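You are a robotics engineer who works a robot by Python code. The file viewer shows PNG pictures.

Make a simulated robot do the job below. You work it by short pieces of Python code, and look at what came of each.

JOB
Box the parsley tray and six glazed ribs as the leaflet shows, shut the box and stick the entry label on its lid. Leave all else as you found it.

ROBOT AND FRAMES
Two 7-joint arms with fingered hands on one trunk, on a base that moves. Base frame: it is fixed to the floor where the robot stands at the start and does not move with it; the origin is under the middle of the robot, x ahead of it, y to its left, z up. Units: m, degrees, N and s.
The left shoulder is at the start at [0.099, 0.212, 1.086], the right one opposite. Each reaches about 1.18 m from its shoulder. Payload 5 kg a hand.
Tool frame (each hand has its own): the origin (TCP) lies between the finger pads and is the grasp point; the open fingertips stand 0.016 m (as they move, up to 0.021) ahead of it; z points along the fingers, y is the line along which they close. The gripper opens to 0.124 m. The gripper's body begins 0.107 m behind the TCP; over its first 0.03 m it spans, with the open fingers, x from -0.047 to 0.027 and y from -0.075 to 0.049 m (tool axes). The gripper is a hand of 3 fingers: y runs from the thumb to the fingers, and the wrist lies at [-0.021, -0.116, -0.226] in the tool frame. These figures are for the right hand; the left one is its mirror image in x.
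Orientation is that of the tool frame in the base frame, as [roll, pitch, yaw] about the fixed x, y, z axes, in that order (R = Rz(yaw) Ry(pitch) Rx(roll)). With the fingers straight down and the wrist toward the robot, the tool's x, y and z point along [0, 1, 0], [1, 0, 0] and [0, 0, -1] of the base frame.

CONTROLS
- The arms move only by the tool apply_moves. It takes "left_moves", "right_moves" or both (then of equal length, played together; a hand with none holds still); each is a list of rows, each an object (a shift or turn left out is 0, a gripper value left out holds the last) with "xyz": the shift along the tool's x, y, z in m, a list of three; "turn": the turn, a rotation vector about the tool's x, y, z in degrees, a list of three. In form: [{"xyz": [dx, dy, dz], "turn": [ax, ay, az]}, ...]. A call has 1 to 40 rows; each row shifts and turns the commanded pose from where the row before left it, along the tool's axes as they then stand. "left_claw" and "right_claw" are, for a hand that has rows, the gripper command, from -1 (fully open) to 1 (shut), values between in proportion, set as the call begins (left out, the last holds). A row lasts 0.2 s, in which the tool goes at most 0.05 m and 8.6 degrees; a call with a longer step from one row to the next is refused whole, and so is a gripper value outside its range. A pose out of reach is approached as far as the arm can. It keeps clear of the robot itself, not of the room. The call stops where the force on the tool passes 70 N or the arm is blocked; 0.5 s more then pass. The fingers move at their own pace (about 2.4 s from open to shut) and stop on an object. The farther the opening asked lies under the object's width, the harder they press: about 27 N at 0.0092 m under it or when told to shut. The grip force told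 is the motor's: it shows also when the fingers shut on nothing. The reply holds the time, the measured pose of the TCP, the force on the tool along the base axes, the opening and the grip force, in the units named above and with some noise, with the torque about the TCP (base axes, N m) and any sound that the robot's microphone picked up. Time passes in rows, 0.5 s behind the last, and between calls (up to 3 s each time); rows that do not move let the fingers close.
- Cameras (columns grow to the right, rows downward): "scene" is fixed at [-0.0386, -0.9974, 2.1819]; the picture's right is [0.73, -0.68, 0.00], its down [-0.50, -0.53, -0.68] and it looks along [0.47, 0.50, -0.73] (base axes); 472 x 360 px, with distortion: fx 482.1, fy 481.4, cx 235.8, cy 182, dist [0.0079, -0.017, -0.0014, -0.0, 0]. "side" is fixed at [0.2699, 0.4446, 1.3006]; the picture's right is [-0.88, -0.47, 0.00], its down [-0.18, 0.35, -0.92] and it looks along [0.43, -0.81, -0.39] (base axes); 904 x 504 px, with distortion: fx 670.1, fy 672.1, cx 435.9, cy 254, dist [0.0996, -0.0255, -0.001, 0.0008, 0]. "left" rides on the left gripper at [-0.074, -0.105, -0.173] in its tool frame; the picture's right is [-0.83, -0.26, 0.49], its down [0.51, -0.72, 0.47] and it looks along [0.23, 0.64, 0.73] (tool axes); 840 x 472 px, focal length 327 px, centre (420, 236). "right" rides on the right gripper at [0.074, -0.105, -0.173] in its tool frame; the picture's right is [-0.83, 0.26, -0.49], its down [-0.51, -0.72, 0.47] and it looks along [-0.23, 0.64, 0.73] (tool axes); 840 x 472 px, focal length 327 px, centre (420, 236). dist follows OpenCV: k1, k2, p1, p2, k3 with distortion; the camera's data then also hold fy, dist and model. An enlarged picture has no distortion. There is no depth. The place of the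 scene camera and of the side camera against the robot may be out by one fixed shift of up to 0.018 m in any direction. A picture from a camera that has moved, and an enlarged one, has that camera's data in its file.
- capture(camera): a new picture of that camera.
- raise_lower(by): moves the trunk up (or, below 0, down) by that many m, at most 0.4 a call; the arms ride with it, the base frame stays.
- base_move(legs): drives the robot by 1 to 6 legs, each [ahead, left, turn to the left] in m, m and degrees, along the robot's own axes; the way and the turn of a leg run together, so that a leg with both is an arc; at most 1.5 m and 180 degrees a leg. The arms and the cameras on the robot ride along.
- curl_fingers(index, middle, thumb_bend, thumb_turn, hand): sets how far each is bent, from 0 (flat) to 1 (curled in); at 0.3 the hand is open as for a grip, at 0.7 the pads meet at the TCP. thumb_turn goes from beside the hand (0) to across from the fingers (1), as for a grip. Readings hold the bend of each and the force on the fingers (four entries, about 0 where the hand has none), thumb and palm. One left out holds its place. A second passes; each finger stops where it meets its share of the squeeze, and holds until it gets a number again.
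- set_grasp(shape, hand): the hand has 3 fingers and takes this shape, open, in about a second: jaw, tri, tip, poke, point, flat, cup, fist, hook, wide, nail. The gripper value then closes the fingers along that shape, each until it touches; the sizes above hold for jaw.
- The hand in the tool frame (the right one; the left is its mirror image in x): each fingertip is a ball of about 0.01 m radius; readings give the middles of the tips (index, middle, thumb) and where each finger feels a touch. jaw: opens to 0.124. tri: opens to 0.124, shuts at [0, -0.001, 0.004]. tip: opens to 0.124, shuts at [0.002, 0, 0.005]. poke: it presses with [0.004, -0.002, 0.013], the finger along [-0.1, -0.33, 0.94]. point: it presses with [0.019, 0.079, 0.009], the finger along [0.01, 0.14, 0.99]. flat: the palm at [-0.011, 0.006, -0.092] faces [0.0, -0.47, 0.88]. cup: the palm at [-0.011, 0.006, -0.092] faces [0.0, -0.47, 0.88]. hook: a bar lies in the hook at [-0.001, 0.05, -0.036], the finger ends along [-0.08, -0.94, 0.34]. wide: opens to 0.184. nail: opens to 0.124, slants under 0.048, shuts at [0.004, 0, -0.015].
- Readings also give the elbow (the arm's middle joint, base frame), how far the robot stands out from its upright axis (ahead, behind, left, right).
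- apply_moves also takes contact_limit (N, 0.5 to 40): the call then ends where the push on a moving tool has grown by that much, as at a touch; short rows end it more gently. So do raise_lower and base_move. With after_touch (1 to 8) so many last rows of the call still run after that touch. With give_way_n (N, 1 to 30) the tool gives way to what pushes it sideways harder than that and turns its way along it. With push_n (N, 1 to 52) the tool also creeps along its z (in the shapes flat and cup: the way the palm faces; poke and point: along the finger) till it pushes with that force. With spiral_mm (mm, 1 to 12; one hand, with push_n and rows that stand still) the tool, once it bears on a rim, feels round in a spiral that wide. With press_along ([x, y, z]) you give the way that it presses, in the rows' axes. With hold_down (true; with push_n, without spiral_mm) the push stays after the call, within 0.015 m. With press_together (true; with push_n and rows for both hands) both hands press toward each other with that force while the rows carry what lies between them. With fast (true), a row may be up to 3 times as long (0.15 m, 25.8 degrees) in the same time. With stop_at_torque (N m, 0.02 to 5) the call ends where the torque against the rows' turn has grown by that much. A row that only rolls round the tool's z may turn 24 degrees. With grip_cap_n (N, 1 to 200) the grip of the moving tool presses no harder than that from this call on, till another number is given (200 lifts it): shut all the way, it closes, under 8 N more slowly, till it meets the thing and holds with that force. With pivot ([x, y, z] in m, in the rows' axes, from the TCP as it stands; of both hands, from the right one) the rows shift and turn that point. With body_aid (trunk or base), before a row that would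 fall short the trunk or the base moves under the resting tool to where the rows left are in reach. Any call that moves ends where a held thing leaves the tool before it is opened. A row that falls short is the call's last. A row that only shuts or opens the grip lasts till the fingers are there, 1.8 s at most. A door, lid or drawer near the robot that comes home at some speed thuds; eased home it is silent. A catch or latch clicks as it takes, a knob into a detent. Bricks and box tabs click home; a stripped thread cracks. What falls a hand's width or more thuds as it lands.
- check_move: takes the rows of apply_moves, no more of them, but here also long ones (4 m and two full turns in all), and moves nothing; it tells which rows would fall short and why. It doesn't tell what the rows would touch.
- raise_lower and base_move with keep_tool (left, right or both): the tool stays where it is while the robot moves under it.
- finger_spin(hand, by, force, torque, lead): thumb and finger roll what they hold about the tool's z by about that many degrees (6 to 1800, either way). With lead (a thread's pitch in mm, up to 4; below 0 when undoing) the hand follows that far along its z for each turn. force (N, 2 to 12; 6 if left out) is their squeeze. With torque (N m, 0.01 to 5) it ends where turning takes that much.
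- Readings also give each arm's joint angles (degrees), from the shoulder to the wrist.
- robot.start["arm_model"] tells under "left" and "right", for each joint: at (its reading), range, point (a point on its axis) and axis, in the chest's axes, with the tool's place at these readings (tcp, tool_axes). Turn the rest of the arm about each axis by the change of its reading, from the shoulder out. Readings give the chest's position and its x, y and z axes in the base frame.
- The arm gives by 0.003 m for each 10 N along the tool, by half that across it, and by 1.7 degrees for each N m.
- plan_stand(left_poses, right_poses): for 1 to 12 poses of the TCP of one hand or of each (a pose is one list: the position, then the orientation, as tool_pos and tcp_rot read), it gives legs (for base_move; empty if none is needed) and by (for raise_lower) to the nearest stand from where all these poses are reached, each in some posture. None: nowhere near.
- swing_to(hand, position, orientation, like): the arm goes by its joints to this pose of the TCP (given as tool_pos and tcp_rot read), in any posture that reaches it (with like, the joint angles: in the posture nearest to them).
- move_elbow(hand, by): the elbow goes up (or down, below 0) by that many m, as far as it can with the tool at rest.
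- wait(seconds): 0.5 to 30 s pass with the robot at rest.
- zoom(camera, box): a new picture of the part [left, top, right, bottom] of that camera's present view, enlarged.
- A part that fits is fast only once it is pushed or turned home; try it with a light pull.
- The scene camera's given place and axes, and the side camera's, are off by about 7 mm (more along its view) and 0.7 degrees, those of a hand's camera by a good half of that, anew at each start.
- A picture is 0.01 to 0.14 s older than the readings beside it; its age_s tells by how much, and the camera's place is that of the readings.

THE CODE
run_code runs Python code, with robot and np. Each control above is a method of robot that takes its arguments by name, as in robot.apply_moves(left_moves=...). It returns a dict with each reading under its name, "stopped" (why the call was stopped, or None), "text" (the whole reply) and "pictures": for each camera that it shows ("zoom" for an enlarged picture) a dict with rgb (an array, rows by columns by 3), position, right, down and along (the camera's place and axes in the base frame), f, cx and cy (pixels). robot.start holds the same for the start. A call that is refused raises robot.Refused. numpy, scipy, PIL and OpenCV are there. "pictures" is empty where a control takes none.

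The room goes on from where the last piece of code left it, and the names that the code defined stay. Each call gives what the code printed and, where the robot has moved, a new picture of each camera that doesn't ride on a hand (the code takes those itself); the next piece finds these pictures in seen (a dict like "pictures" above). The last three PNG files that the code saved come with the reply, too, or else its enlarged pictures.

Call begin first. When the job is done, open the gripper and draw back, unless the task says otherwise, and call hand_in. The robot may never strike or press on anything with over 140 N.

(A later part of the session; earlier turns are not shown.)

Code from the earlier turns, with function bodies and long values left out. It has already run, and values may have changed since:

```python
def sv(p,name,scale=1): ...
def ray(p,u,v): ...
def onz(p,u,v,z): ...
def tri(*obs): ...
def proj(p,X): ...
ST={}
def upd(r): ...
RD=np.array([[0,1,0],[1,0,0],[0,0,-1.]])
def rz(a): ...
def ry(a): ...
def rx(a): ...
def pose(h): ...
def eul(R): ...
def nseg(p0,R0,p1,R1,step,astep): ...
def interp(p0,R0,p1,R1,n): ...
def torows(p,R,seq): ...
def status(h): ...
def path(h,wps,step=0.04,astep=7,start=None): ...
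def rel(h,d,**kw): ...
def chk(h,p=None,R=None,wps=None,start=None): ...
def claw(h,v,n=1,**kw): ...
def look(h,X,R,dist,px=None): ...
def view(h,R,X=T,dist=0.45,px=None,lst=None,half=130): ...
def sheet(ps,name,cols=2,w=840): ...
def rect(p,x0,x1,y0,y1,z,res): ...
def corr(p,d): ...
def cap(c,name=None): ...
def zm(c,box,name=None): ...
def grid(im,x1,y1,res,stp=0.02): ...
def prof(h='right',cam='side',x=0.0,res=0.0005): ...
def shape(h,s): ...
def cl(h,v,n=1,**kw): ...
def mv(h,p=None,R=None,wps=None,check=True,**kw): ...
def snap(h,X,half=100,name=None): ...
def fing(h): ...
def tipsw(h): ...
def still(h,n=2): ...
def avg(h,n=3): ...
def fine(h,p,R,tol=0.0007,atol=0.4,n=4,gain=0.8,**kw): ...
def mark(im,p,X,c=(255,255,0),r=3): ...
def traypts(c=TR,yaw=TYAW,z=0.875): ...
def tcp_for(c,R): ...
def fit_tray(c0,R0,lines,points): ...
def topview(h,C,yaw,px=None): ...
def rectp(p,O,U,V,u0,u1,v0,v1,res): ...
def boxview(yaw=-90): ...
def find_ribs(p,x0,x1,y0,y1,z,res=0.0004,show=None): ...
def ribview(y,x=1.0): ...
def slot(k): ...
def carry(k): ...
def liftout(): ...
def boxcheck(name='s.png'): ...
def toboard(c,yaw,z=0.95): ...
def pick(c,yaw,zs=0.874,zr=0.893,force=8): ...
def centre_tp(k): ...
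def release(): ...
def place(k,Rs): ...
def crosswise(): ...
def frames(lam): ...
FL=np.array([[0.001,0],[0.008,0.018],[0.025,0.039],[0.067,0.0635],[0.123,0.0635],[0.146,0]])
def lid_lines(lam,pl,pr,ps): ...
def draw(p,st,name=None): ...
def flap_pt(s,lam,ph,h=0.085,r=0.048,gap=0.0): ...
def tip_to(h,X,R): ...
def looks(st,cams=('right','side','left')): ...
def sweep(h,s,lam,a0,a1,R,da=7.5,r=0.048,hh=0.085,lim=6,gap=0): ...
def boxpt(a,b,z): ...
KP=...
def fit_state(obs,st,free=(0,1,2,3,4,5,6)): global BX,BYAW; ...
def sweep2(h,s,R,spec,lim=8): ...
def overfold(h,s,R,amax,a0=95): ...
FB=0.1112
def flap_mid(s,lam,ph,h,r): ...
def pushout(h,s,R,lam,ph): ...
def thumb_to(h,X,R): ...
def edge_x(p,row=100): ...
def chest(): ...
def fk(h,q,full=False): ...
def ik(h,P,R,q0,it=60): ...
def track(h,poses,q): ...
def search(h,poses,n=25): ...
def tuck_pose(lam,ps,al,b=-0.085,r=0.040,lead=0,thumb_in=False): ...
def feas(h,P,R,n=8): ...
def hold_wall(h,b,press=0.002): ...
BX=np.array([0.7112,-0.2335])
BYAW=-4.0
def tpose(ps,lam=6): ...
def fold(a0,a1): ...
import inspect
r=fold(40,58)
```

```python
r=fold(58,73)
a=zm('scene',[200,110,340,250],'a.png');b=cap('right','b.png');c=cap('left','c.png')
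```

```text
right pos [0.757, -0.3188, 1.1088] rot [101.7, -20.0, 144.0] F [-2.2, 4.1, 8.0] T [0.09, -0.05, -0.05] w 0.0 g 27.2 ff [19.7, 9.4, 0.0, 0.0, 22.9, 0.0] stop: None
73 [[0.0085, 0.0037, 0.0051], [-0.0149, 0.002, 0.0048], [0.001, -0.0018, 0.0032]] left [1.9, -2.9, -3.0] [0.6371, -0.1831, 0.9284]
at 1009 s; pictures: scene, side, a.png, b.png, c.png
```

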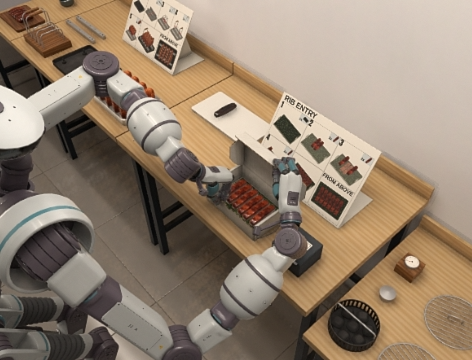

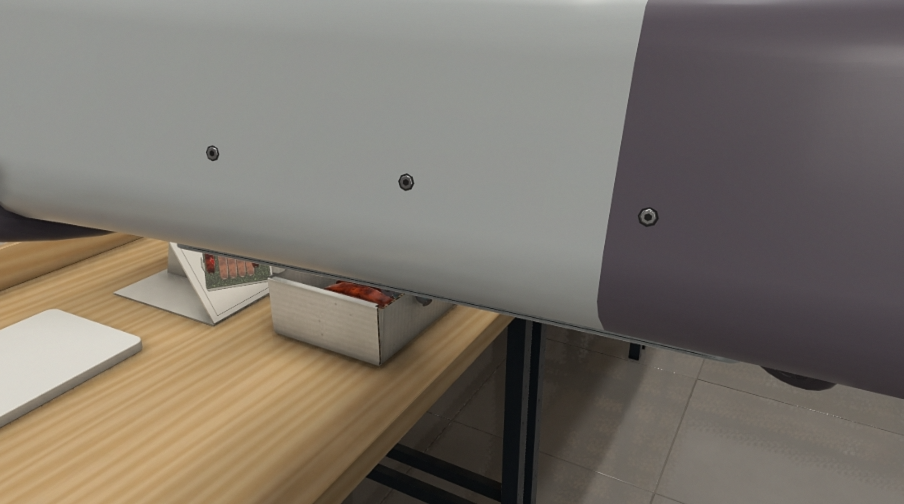

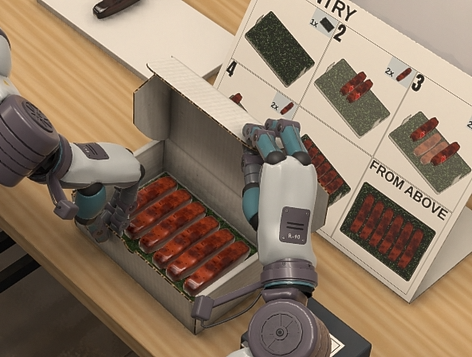

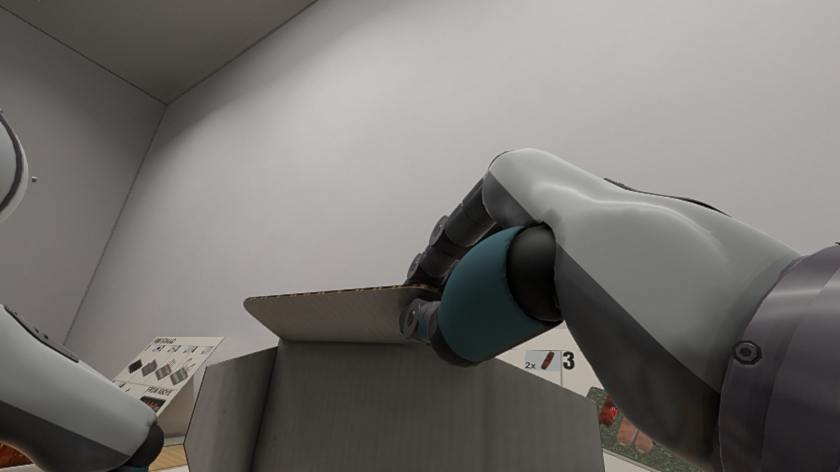

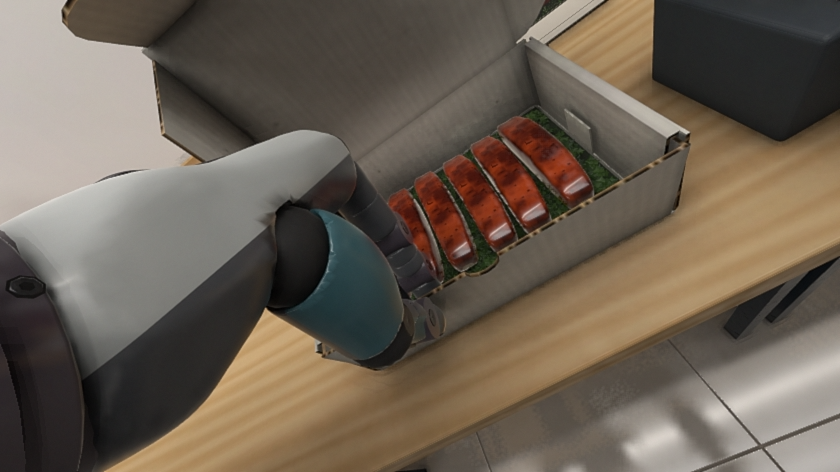

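```python
print(FL,FB)
R_=cap('right');L_=cap('left')
zr=zm('right',[170,260,470,472],'a.png')
zl=zm('left',[40,0,340,200],'b.png')
im=draw(R_,(3,88,0,68));im2=draw(L_,(3,88,0,68))
sheet([im,im2],'c.png',cols=1)
print(tipsw('right'));fing('right')
p,R=pose('right');print('wrist',p+R@np.array([-0.021,-0.116,-0.226]))
```

```text
[[0.001  0.    ]
 [0.008  0.018 ]
 [0.025  0.039 ]
 [0.067  0.0635]
 [0.123  0.0635]
 [0.146  0.    ]] 0.1112
[[ 0.7565 -0.3113  1.1182]
 [ 0.7744 -0.3231  1.1107]
 [ 0.7543 -0.3158  1.1015]]
jaw 0.0 [[0.0078, 0.0082, 0.0042], [-0.0149, 0.0087, 0.0051], [0.0012, -0.0079, 0.0025]] [0.7, 0.7, 0.7, 1.0] [19.7, 9.4, 0.0, 0.0, 22.9, 0.0]
wrist [ 0.6103 -0.5148  1.0379]
at 1009 s; pictures: a.png, b.png, c.png
```

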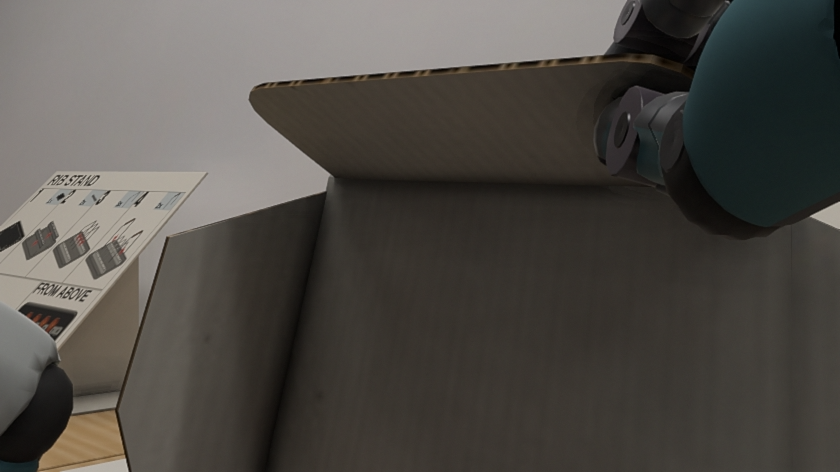

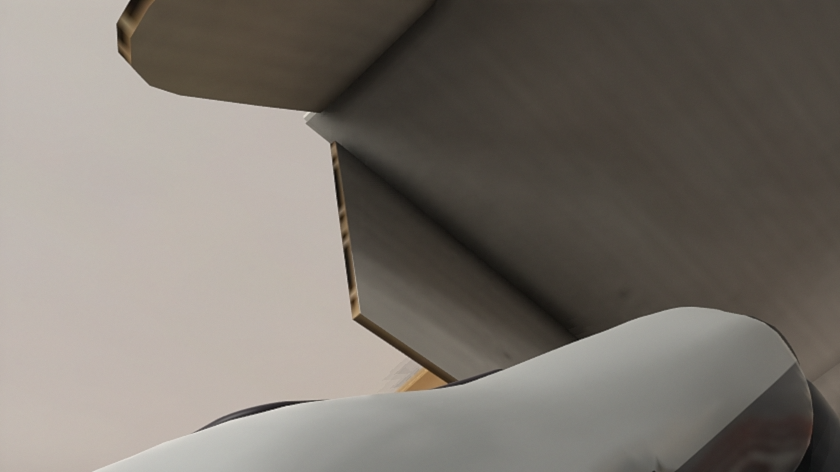

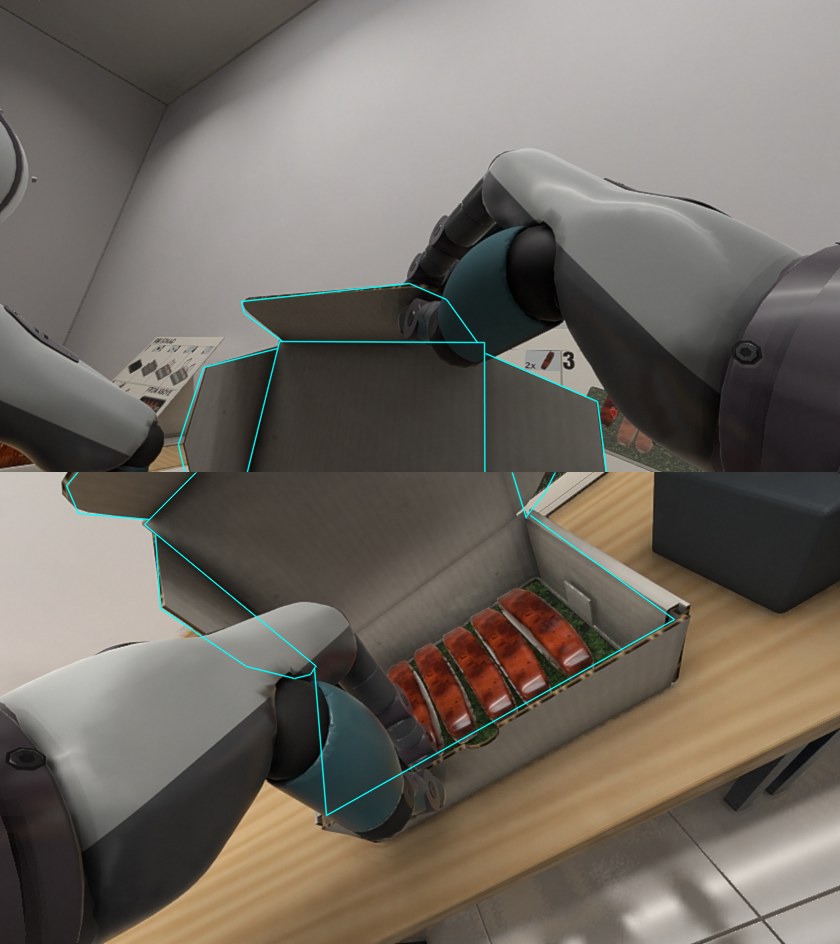

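```python
r=upd(robot.curl_fingers(hand='right',thumb_bend=0.3));fing('right');status('right')
r=upd(robot.curl_fingers(hand='right',middle=0.45));fing('right');status('right')
print(tipsw('right'))
def tuck_pt(lam,ps,b,r,gap=0.0):
    H,u,n,by=frames(lam);C=H+u*0.153;a=np.radians(ps)
    d=np.cos(a)*u+np.sin(a)*n;m=np.cos(a)*n-np.sin(a)*u
    return C+by*b+d*r-m*(0.0115+gap)
print(tuck_pt(3,68,-0.073,0.041))
R_=cap('right');L_=cap('left')
im=draw(R_,(3,88,0,68));im2=draw(L_,(3,88,0,68))
sheet([im,im2],'c.png',cols=1)
```

```text
fingers 0.0675 [[0.0076, 0.0128, 0.0075], [-0.0149, 0.0087, 0.0051], [-0.0076, -0.0678, 0.0023]] [0.65, 0.7, 0.34, 1.0] [1.3, 0.1, 0.0, 0.0, 0.0, 0.1]
right pos [0.7584, -0.3214, 1.1042] rot [101.9, -19.7, 144.2] F [0.4, -0.1, 1.6] T [0.01, 0.03, -0.03] w 0.0675 g 0.3 ff [1.3, 0.1, 0.0, 0.0, 0.0, 0.1] stop: None
fingers 0.0696 [[0.0082, 0.0147, 0.0081], [-0.0156, 0.0449, 0.0054], [-0.0076, -0.0678, 0.0023]] [0.61, 0.47, 0.33, 1.0] [1.6, 0.0, 0.0, 0.0, 0.0, 0.0]
right pos [0.7584, -0.3213, 1.1041] rot [102.0, -19.8, 144.1] F [1.1, 0.1, 1.8] T [-0.02, -0.01, 0.04] w 0.0696 g 0.9 ff [1.6, 0.0, 0.0, 0.0, 0.0, 0.0] stop: None
[[ 0.7621 -0.3104  1.1188]
 [ 0.7906 -0.3266  1.1391]
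 [ 0.7389 -0.3218  1.0387]]
[ 0.7585 -0.31    1.119 ]
at 1012 s; pictures: scene, side, c.png
```

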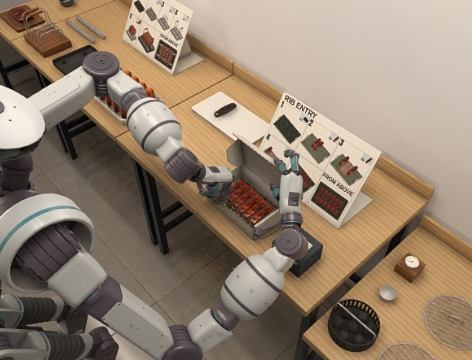

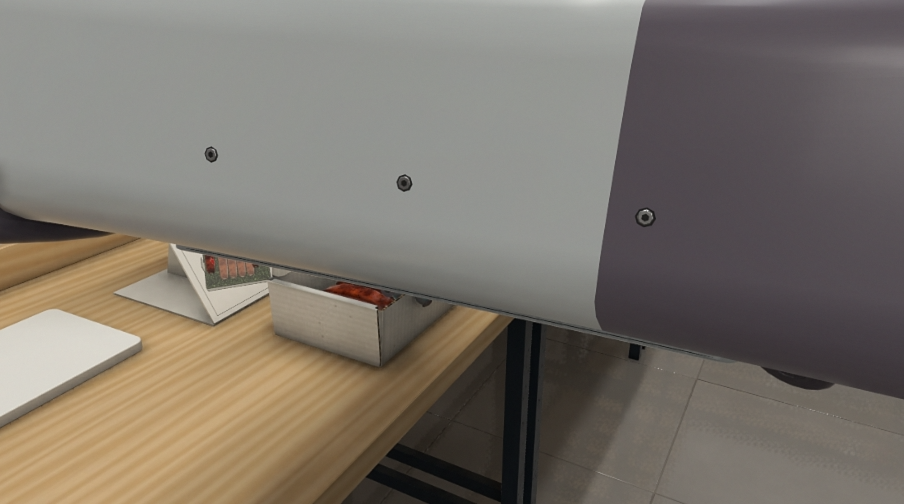

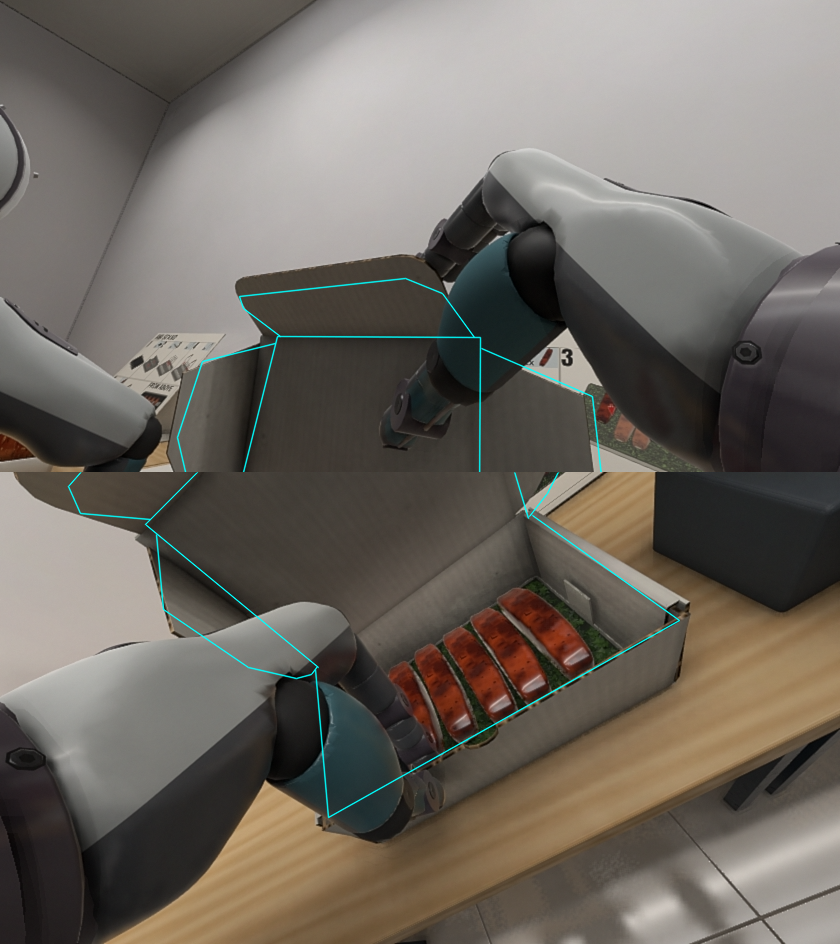

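```python
ims=[]
for st in [(-3,88,0,45),(-4,88,0,50)]:
    ims+= [draw(R_,st)[200:472,100:620],draw(L_,st)[0:272,0:520]]
sv(np.vstack([np.hstack(ims[:2]),np.hstack(ims[2:])]),'c.png')
```

```text
at 1012 s; pictures: c.png
```

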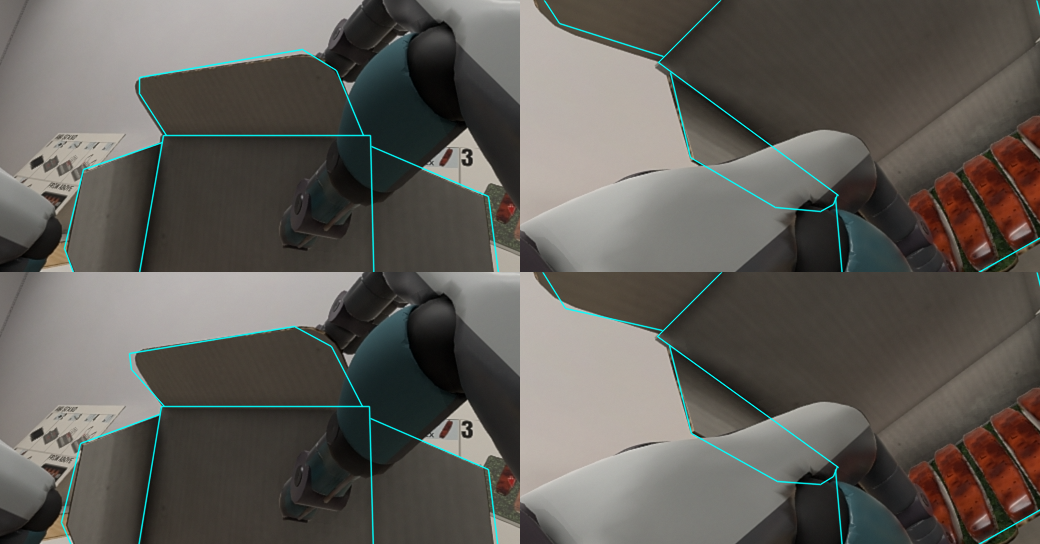

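```python
r=cl('right',0.1,3);fing('right');status('right');print(tipsw('right'))
R_=cap('right');L_=cap('left')
ims=[]
for st in [(0,88,0,30),(2,88,0,38)]:
    ims+= [draw(R_,st)[200:472,100:620],draw(L_,st)[0:272,0:520]]
sv(np.vstack([np.hstack(ims[:2]),np.hstack(ims[2:])]),'c.png')
```

```text
jaw 0.0538 [[0.0087, 0.0471, 0.0015], [-0.0141, 0.0364, 0.0052], [0.0001, -0.0382, 0.0043]] [0.47, 0.53, 0.55, 1.0] [0.1, 0.1, 0.0, 0.0, 0.0, 0.1]
right pos [0.7585, -0.3212, 1.1037] rot [102.1, -19.8, 143.9] F [0.0, 0.1, -0.1] T [0.0, 0.01, -0.01] w 0.0538 g 0.1 ff [0.1, 0.1, 0.0, 0.0, 0.0, 0.1] stop: None
[[ 0.7711 -0.3163  1.1497]
 [ 0.7862 -0.3256  1.1314]
 [ 0.7457 -0.3166  1.0677]]
at 1013 s; pictures: scene, side, c.png
```

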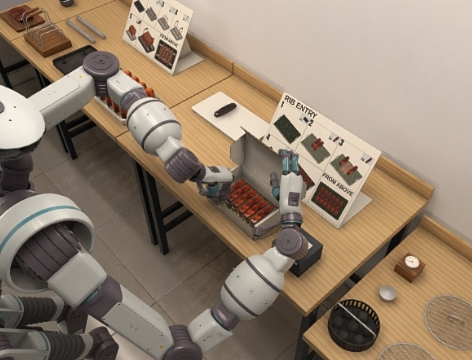

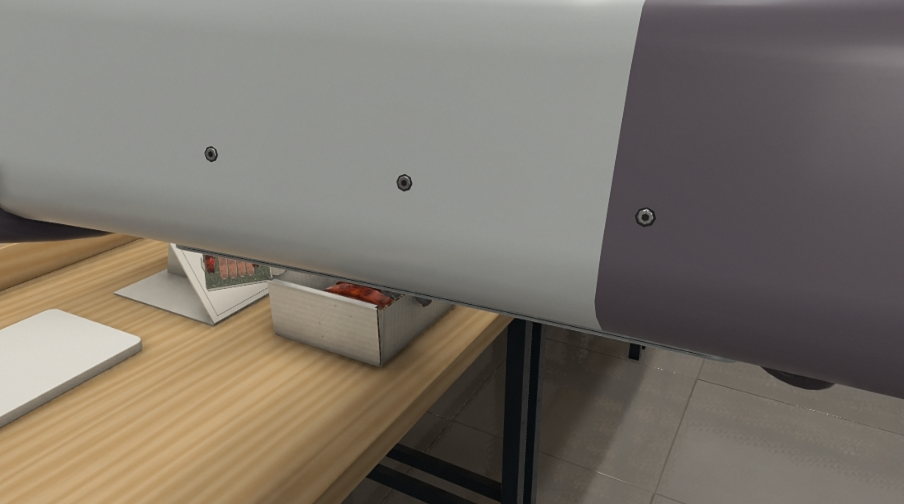

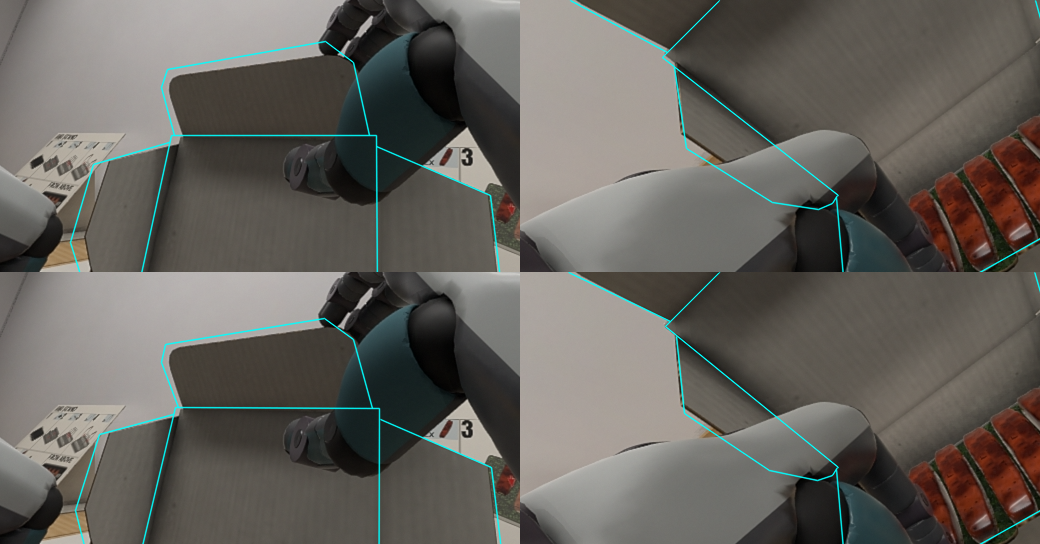

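```python
ims=[]
for st in [(3.5,88,0,15),(3.5,88,0,25)]:
    ims+= [draw(R_,st)[200:472,100:620],draw(L_,st)[0:272,0:520]]
sv(np.vstack([np.hstack(ims[:2]),np.hstack(ims[2:])]),'c.png')
a=zm('scene',[210,115,310,215],'a.png')
```

```text
at 1013 s; pictures: c.png, a.png
```

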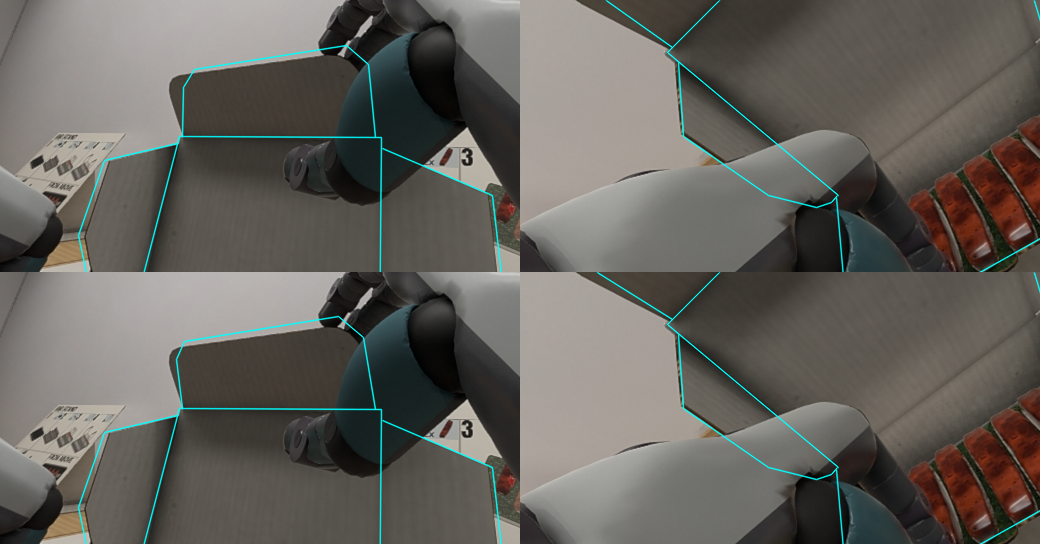

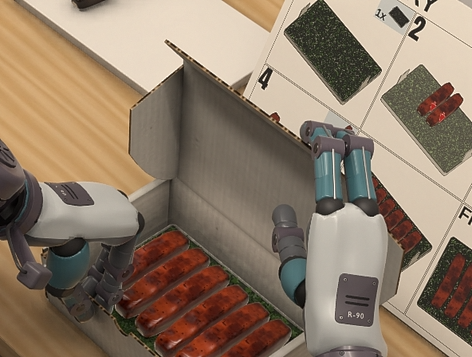

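```python
zr=zm('right',[170,250,470,420]);zl=zm('left',[30,0,270,160])
sv(draw(zr,(3.5,88,0,35)),'a.png');sv(draw(zl,(3.5,88,0,35)),'b.png')
```

```text
at 1013 s; pictures: a.png, b.png
```

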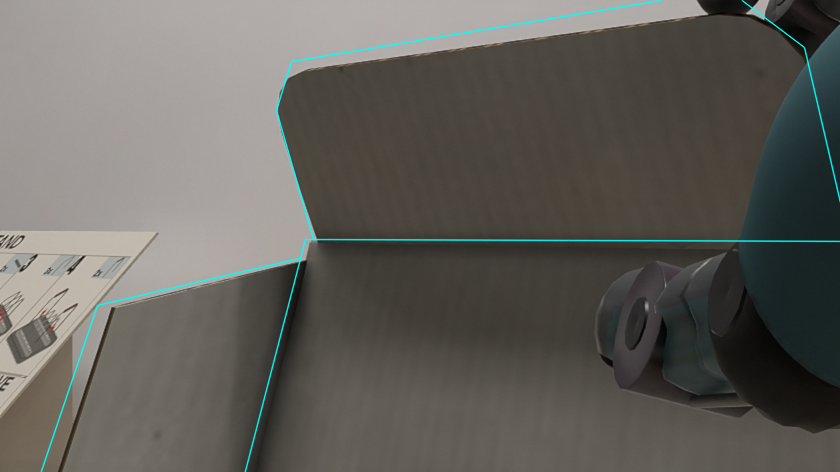

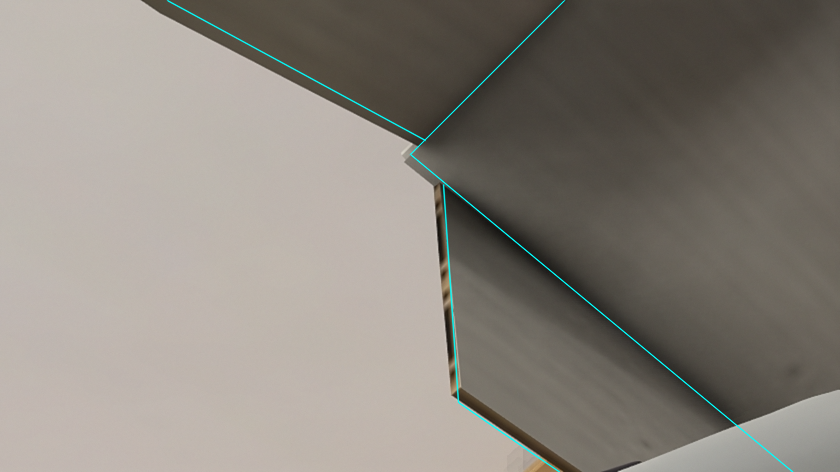

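```python
TL=0.063
src=inspect.getsource(lid_lines).replace('(0.107,0.05),(0.09,0.067),(-0.09,0.067),(-0.107,0.05)','(0.107,0.048),(0.092,TL),(-0.092,TL),(-0.107,0.048)')
exec(src)
r=mv('right',wps=[tpose(a,l) for a,l in [(65,5),(55,4),(45,3.5),(36,3.5)]],step=0.006,astep=4,contact_limit=5,hold=2,check=False)
fine('right',*tpose(36,3.5),tol=0.0012,n=2)
r=cl('right',1,4,grip_cap_n=27);print(r.get('right_touch'));status('right');fing('right')
R_=cap('right');L_=cap('left')
st=(3.5,88,0,36)
sv(np.hstack([draw(R_,st)[200:472,100:620],draw(L_,st)[0:272,0:520]]),'c.png')
```

```text
right pos [0.7694, -0.3184, 1.1306] rot [127.7, -47.0, 129.3] F [-0.5, -0.5, 0.7] T [0.0, -0.02, -0.01] w 0.0544 g 0.0 ff [0.0, 0.0, 0.0, 0.0, 0.1, 0.0] stop: None
fine err mm [0.8096 0.7762 0.6268] deg 0.31 F [-0.5, -0.5, 0.7]
[[0.0034, -0.0016, 0.0038], [-0.0148, -0.0012, 0.0053], [-0.0009, -0.0047, 0.003]]
right pos [0.7697, -0.3181, 1.1309] rot [127.4, -46.9, 129.5] F [-0.5, 2.3, 2.8] T [0.05, -0.05, 0.03] w 0.0 g 27.2 ff [17.6, 8.1, 0.0, 0.0, 23.8, 0.0] stop: None
jaw 0.0 [[0.004, 0.0042, 0.0039], [-0.0151, 0.0056, 0.0047], [-0.0008, -0.012, 0.0037]] [0.71, 0.71, 0.68, 1.0] [17.6, 8.1, 0.0, 0.0, 23.8, 0.0]
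at 1019 s; pictures: scene, side, c.png
```

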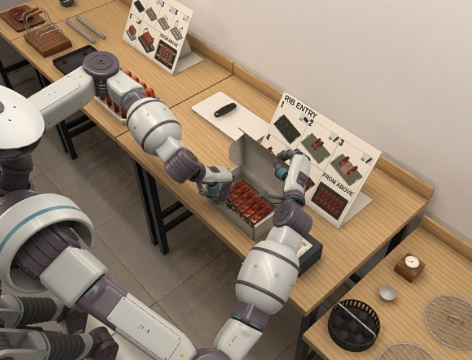

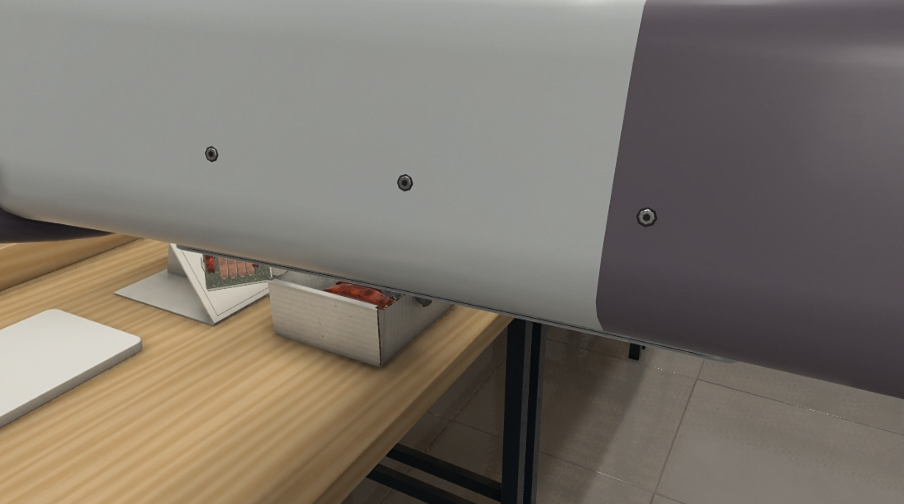

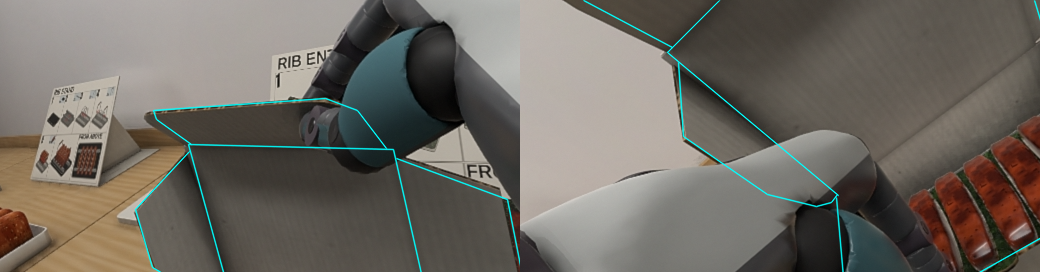

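```python
w=[tpose(a,l) for a,l in [(42,4),(48,4.5),(54,5),(60,6),(66,7),(72,8),(78,11),(84,14)]]
for p_,R in w[-2:]:print(p_,'wrist',p_+R@np.array([-0.021,-0.116,-0.226]))
r=mv('right',wps=w,step=0.005,astep=3,contact_limit=15,hold=2);print(r.get('right_touch'));status('left');fing('right')
R_=cap('right');L_=cap('left')
st=(12,88,0,80)
sv(np.hstack([draw(R_,st)[200:472,100:620],draw(L_,st)[0:272,0:520]]),'c.png')
a=zm('scene',[220,150,340,290],'a.png')
```

```text
[ 0.7705 -0.3193  1.1077] wrist [ 0.6239 -0.5158  1.0379]
[ 0.7774 -0.3198  1.1038] wrist [ 0.6345 -0.5165  1.0272]
right pos [0.7744, -0.3187, 1.1054] rot [100.8, -17.7, 144.6] F [-0.5, 1.9, 5.2] T [0.05, -0.03, -0.04] w 0.0 g 27.0 ff [16.4, 10.0, 0.1, 0.0, 22.0, 0.1] stop: None
[[0.012, -0.0008, 0.0049], [-0.0154, -0.0007, 0.0053], [0.0021, -0.004, 0.0031]]
left pos [0.6369, -0.1824, 0.9285] rot [179.8, 0.1, 85.9] F [2.1, -1.2, -1.8] T [-0.01, -0.05, 0.03] w 0.0001 g 26.5 ff [17.4, 8.7, 0.0, 0.0, 24.6, 0.0] stop: None
jaw 0.0 [[0.0118, 0.0051, 0.0053], [-0.0151, 0.0056, 0.0047], [0.0027, -0.0119, 0.0041]] [0.7, 0.71, 0.68, 1.0] [16.4, 10.0, 0.1, 0.0, 22.0, 0.1]
at 1023 s; pictures: scene, side, c.png, a.png
```

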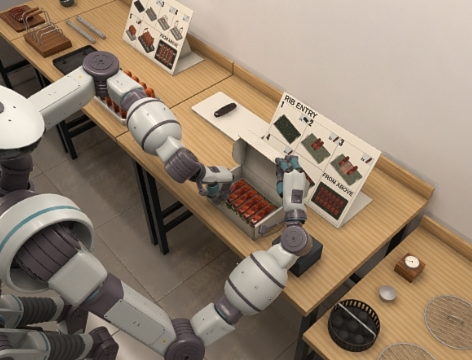

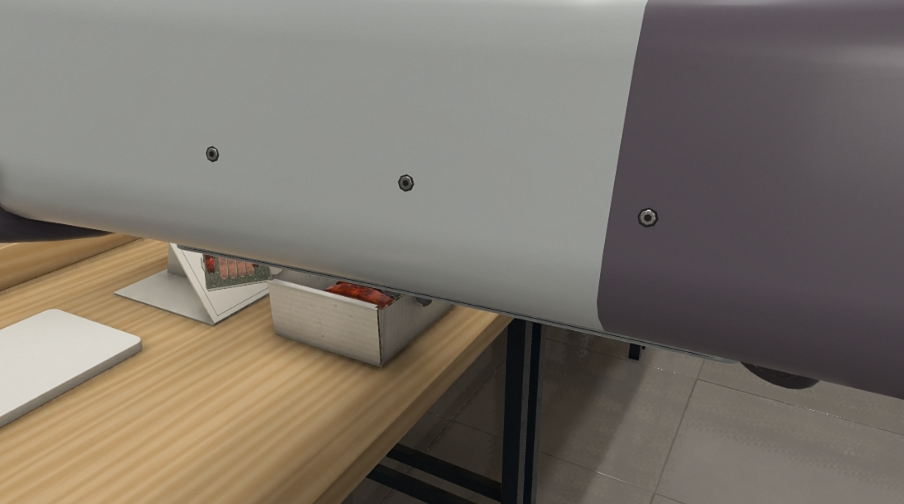

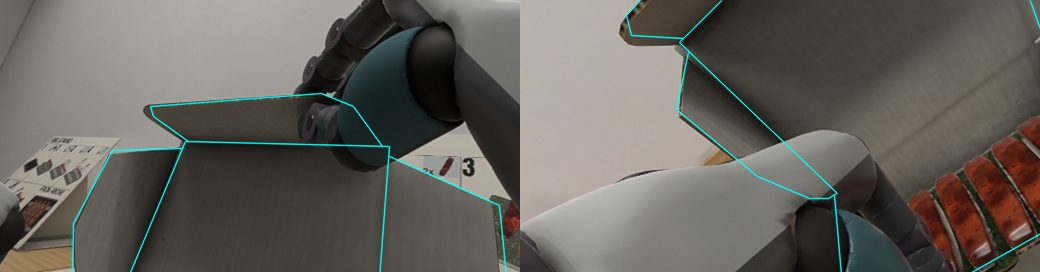

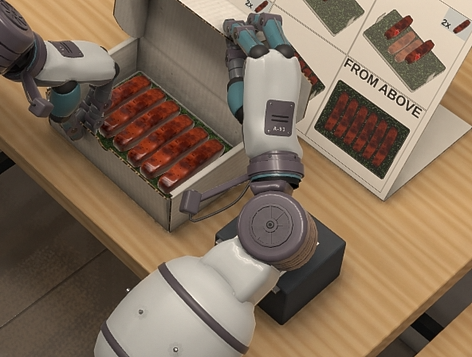

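```python
r=upd(robot.curl_fingers(hand='right',middle=0.5));fing('right');status('right')
r=rel('right',[0.008,-0.0005,-0.017],step=0.003,contact_limit=12,hold=3);fing('right');print(r.get('right_touch'));status('left')
R_=cap('right');L_=cap('left')
ims=[]
for st in [(14,88,0,98),(12,88,0,92)]:
    ims+= [draw(R_,st)[200:472,100:620],draw(L_,st)[0:272,0:520]]
sv(np.vstack([np.hstack(ims[:2]),np.hstack(ims[2:])]),'c.png')
```

```text
fingers 0.0057 [[0.0167, 0.0061, 0.0049], [-0.0145, 0.0342, 0.0042], [0.0031, -0.0108, 0.0028]] [0.7, 0.54, 0.69, 1.0] [22.2, 0.0, 0.0, 0.0, 23.0, 0.0]
right pos [0.7749, -0.3195, 1.1041] rot [100.9, -18.2, 144.5] F [-1.6, 2.3, 0.6] T [0.19, 0.23, -0.1] w 0.0057 g 22.6 ff [22.2, 0.0, 0.0, 0.0, 23.0, 0.0] stop: None
right pos [0.7847, -0.3199, 1.0861] rot [100.6, -18.1, 144.6] F [-1.2, -0.4, 1.9] T [0.23, 0.11, -0.03] w 0.0056 g 19.1 ff [20.0, 0.0, 0.0, 0.0, 18.1, 0.1] stop: None
fingers 0.0056 [[0.0159, 0.0042, 0.0053], [-0.0145, 0.0342, 0.0042], [0.0006, -0.0104, 0.0013]] [0.7, 0.54, 0.68, 1.0] [20.0, 0.0, 0.0, 0.0, 18.1, 0.1]
[[0.0141, 0.0, 0.0066], None, [0.003, -0.0021, 0.0011]]
left pos [0.6372, -0.1819, 0.9286] rot [179.8, 0.0, 86.1] F [1.7, 0.8, -2.0] T [0.0, -0.05, 0.16] w 0.0001 g 27.1 ff [19.3, 7.7, 0.0, 0.1, 25.4, 0.0] stop: None
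at 1027 s; pictures: scene, side, c.png
```

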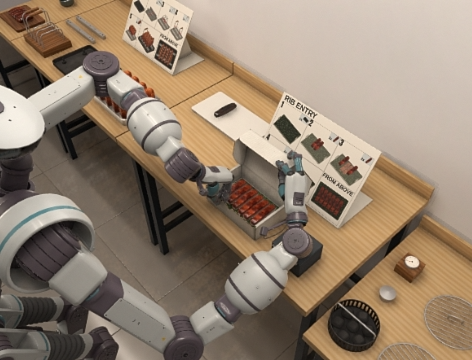

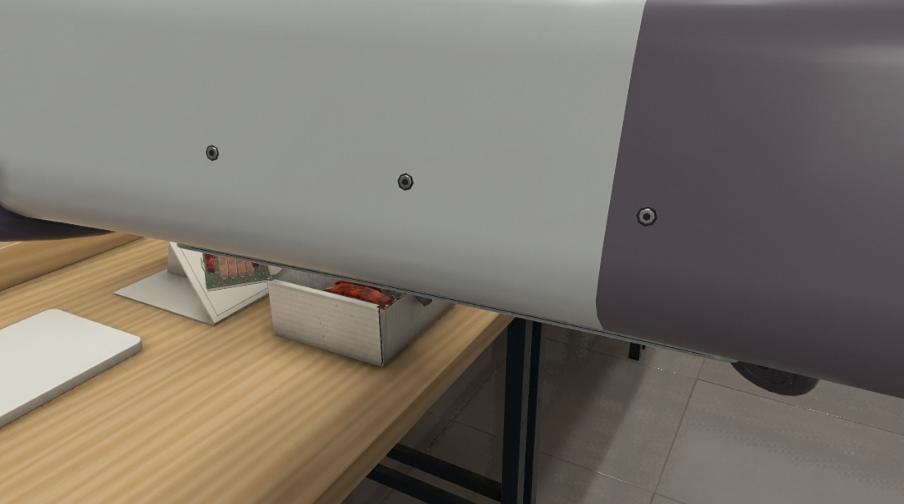

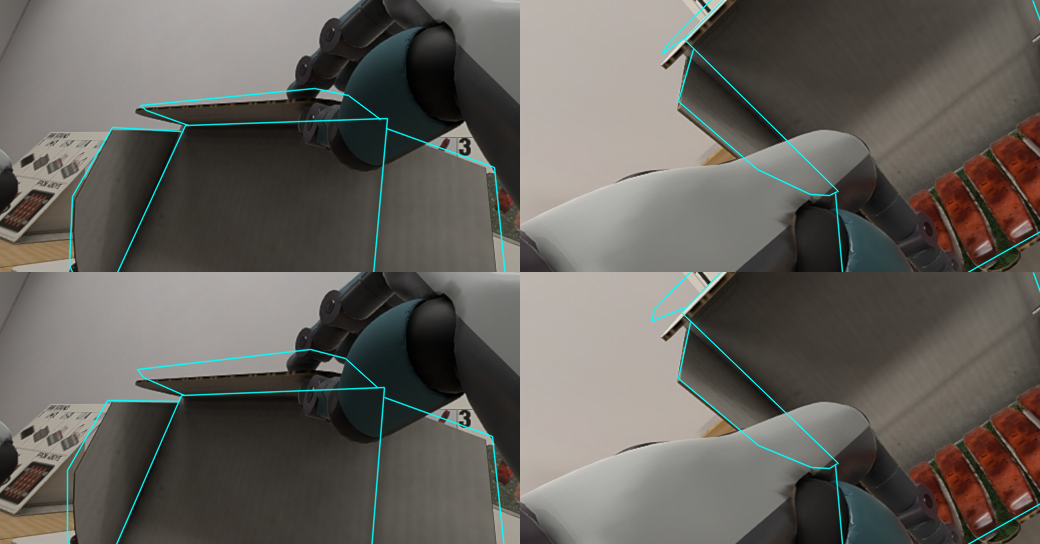

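```python
p_,R=tpose(78,5)
r=mv('right',p_,None,step=0.004,contact_limit=12,hold=1)
r=cl('right',0.1,4);fing('right');status('right')
p0,R0=pose('right')
r=mv('right',p0-R0[:,2]*0.07+[0,0,0.01],None,step=0.01,contact_limit=4,hold=2)
R_=cap('right');L_=cap('left')
ims=[]
for st in [(5,88,0,70),(7,88,0,78)]:
    ims+= [draw(R_,st)[200:472,100:620],draw(L_,st)[0:272,0:520]]
sv(np.vstack([np.hstack(ims[:2]),np.hstack(ims[2:])]),'c.png')
```

```text
right pos [0.7516, -0.3182, 1.1058] rot [100.9, -18.2, 144.2] F [-0.4, 1.1, -0.8] T [0.21, 0.19, -0.17] w 0.0063 g 21.2 ff [19.7, 0.1, 0.0, 0.0, 22.8, 0.1] stop: None
jaw 0.0568 [[0.0076, 0.0361, 0.0048], [-0.0155, 0.0391, 0.0049], [-0.0009, -0.0387, 0.0035]] [0.52, 0.51, 0.52, 1.0] [0.1, 0.0, 0.0, 0.0, 0.0, 0.1]
right pos [0.7521, -0.3178, 1.1051] rot [100.8, -17.7, 144.7] F [0.6, -0.9, 0.2] T [0.02, 0.03, 0.0] w 0.0568 g 0.0 ff [0.1, 0.0, 0.0, 0.0, 0.0, 0.1] stop: None
right pos [0.715, -0.3775, 1.1278] rot [100.8, -17.7, 144.7] F [-1.8, 0.1, 0.0] T [-0.01, 0.01, 0.02] w 0.0554 g 0.0 ff [0.1, 0.0, 0.1, 0.0, 0.1, 0.1] stop: None
at 1036 s; pictures: scene, side, c.png
```

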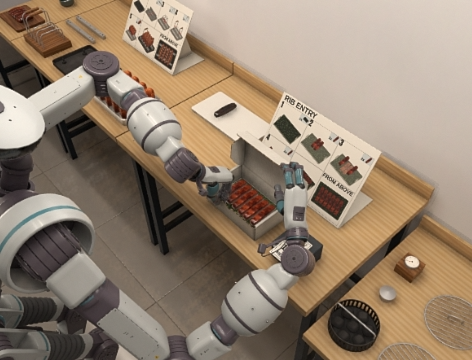

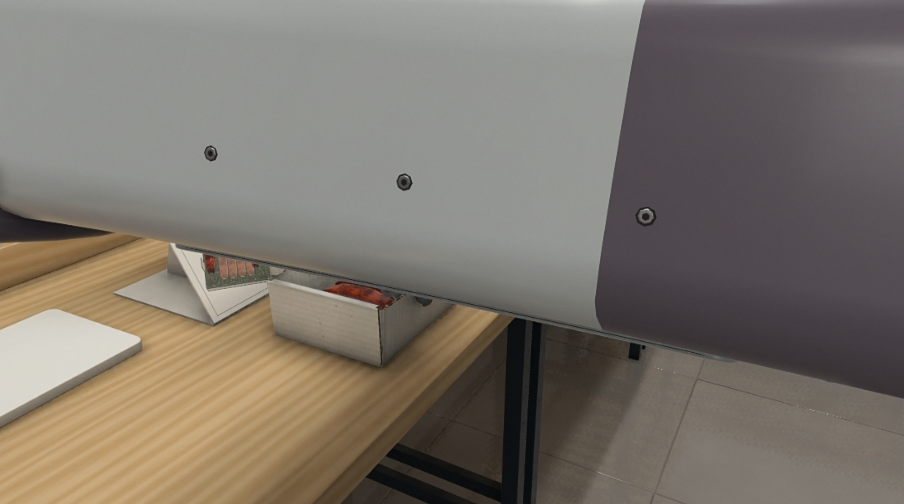

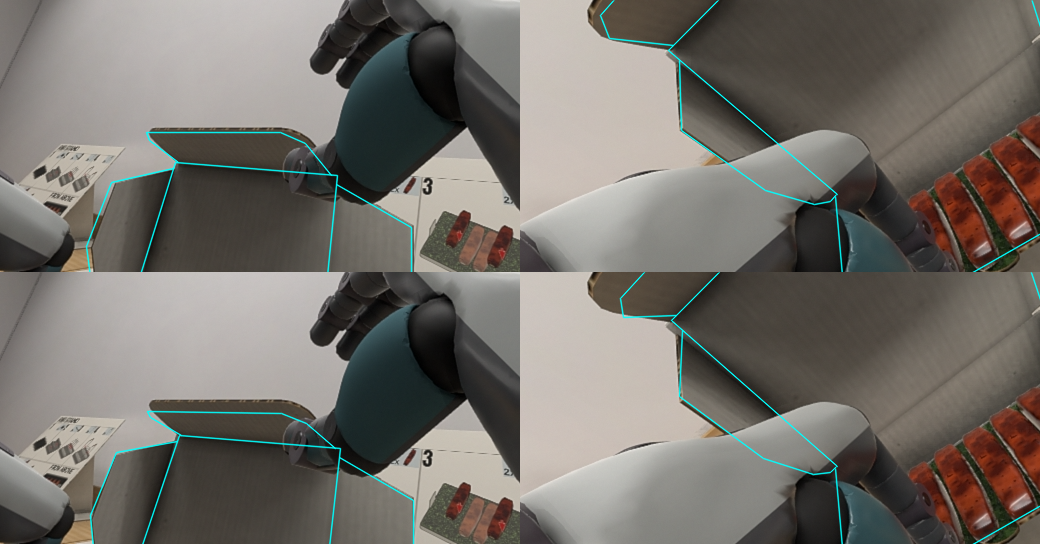

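```python
RR=rz(86)@RD
p0,R0=pose('right')
w=[([0.70,-0.43,1.18],R0),([0.74,-0.50,1.16],RR)]
c=robot.check_move(right_moves=path('right',w,0.1,20));print(c['text'][:600])
r=mv('right',wps=w,step=0.02,astep=6,hold=1)
print(ST['right_joints'] if 'right_joints' in ST else [k for k in ST if 'joint' in k])
r=cl('left',0.55,3);fing('left')
r=rel('left',[0,0,0.05],step=0.008,contact_limit=4,hold=2)
L_=cap('left');R_=cap('right')
sheet([draw(L_,(5,88,0,66)),draw(R_,(5,88,0,66))],'c.png',cols=1)
```

```text
every row is in reach
right fingertips at the last pose, as now bent (base frame): [[0.735, -0.461, 1.156], [0.758, -0.462, 1.156], [0.737, -0.537, 1.157]]
right pos [0.7408, -0.4974, 1.1619] rot [180.0, 0.2, 175.8] F [0.3, -0.2, 0.3] T [0.0, 0.01, 0.01] w 0.0554 g 0.0 ff [0.1, 0.0, 0.0, 0.1, 0.0, 0.1] stop: None
['left_joint angles', 'right_joint angles', "right joints allow a turn about the tool's z of", "left joints allow a turn about the tool's z of"]
jaw 0.03 [[-0.0077, 0.0232, 0.005], [0.0161, 0.0227, 0.0055], [-0.0001, -0.0246, 0.0024]] [0.61, 0.61, 0.6, 1.0] [0.0, 0.0, 0.1, 0.0, 0.1, 0.1]
left pos [0.6383, -0.1806, 0.9782] rot [179.9, 0.0, 85.7] F [0.6, -0.4, -0.2] T [0.03, 0.0, 0.01] w 0.03 g 0.0 ff [0.0, 0.0, 0.0, 0.1, 0.0, 0.0] stop: None
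at 1046 s; pictures: scene, side, c.png
```

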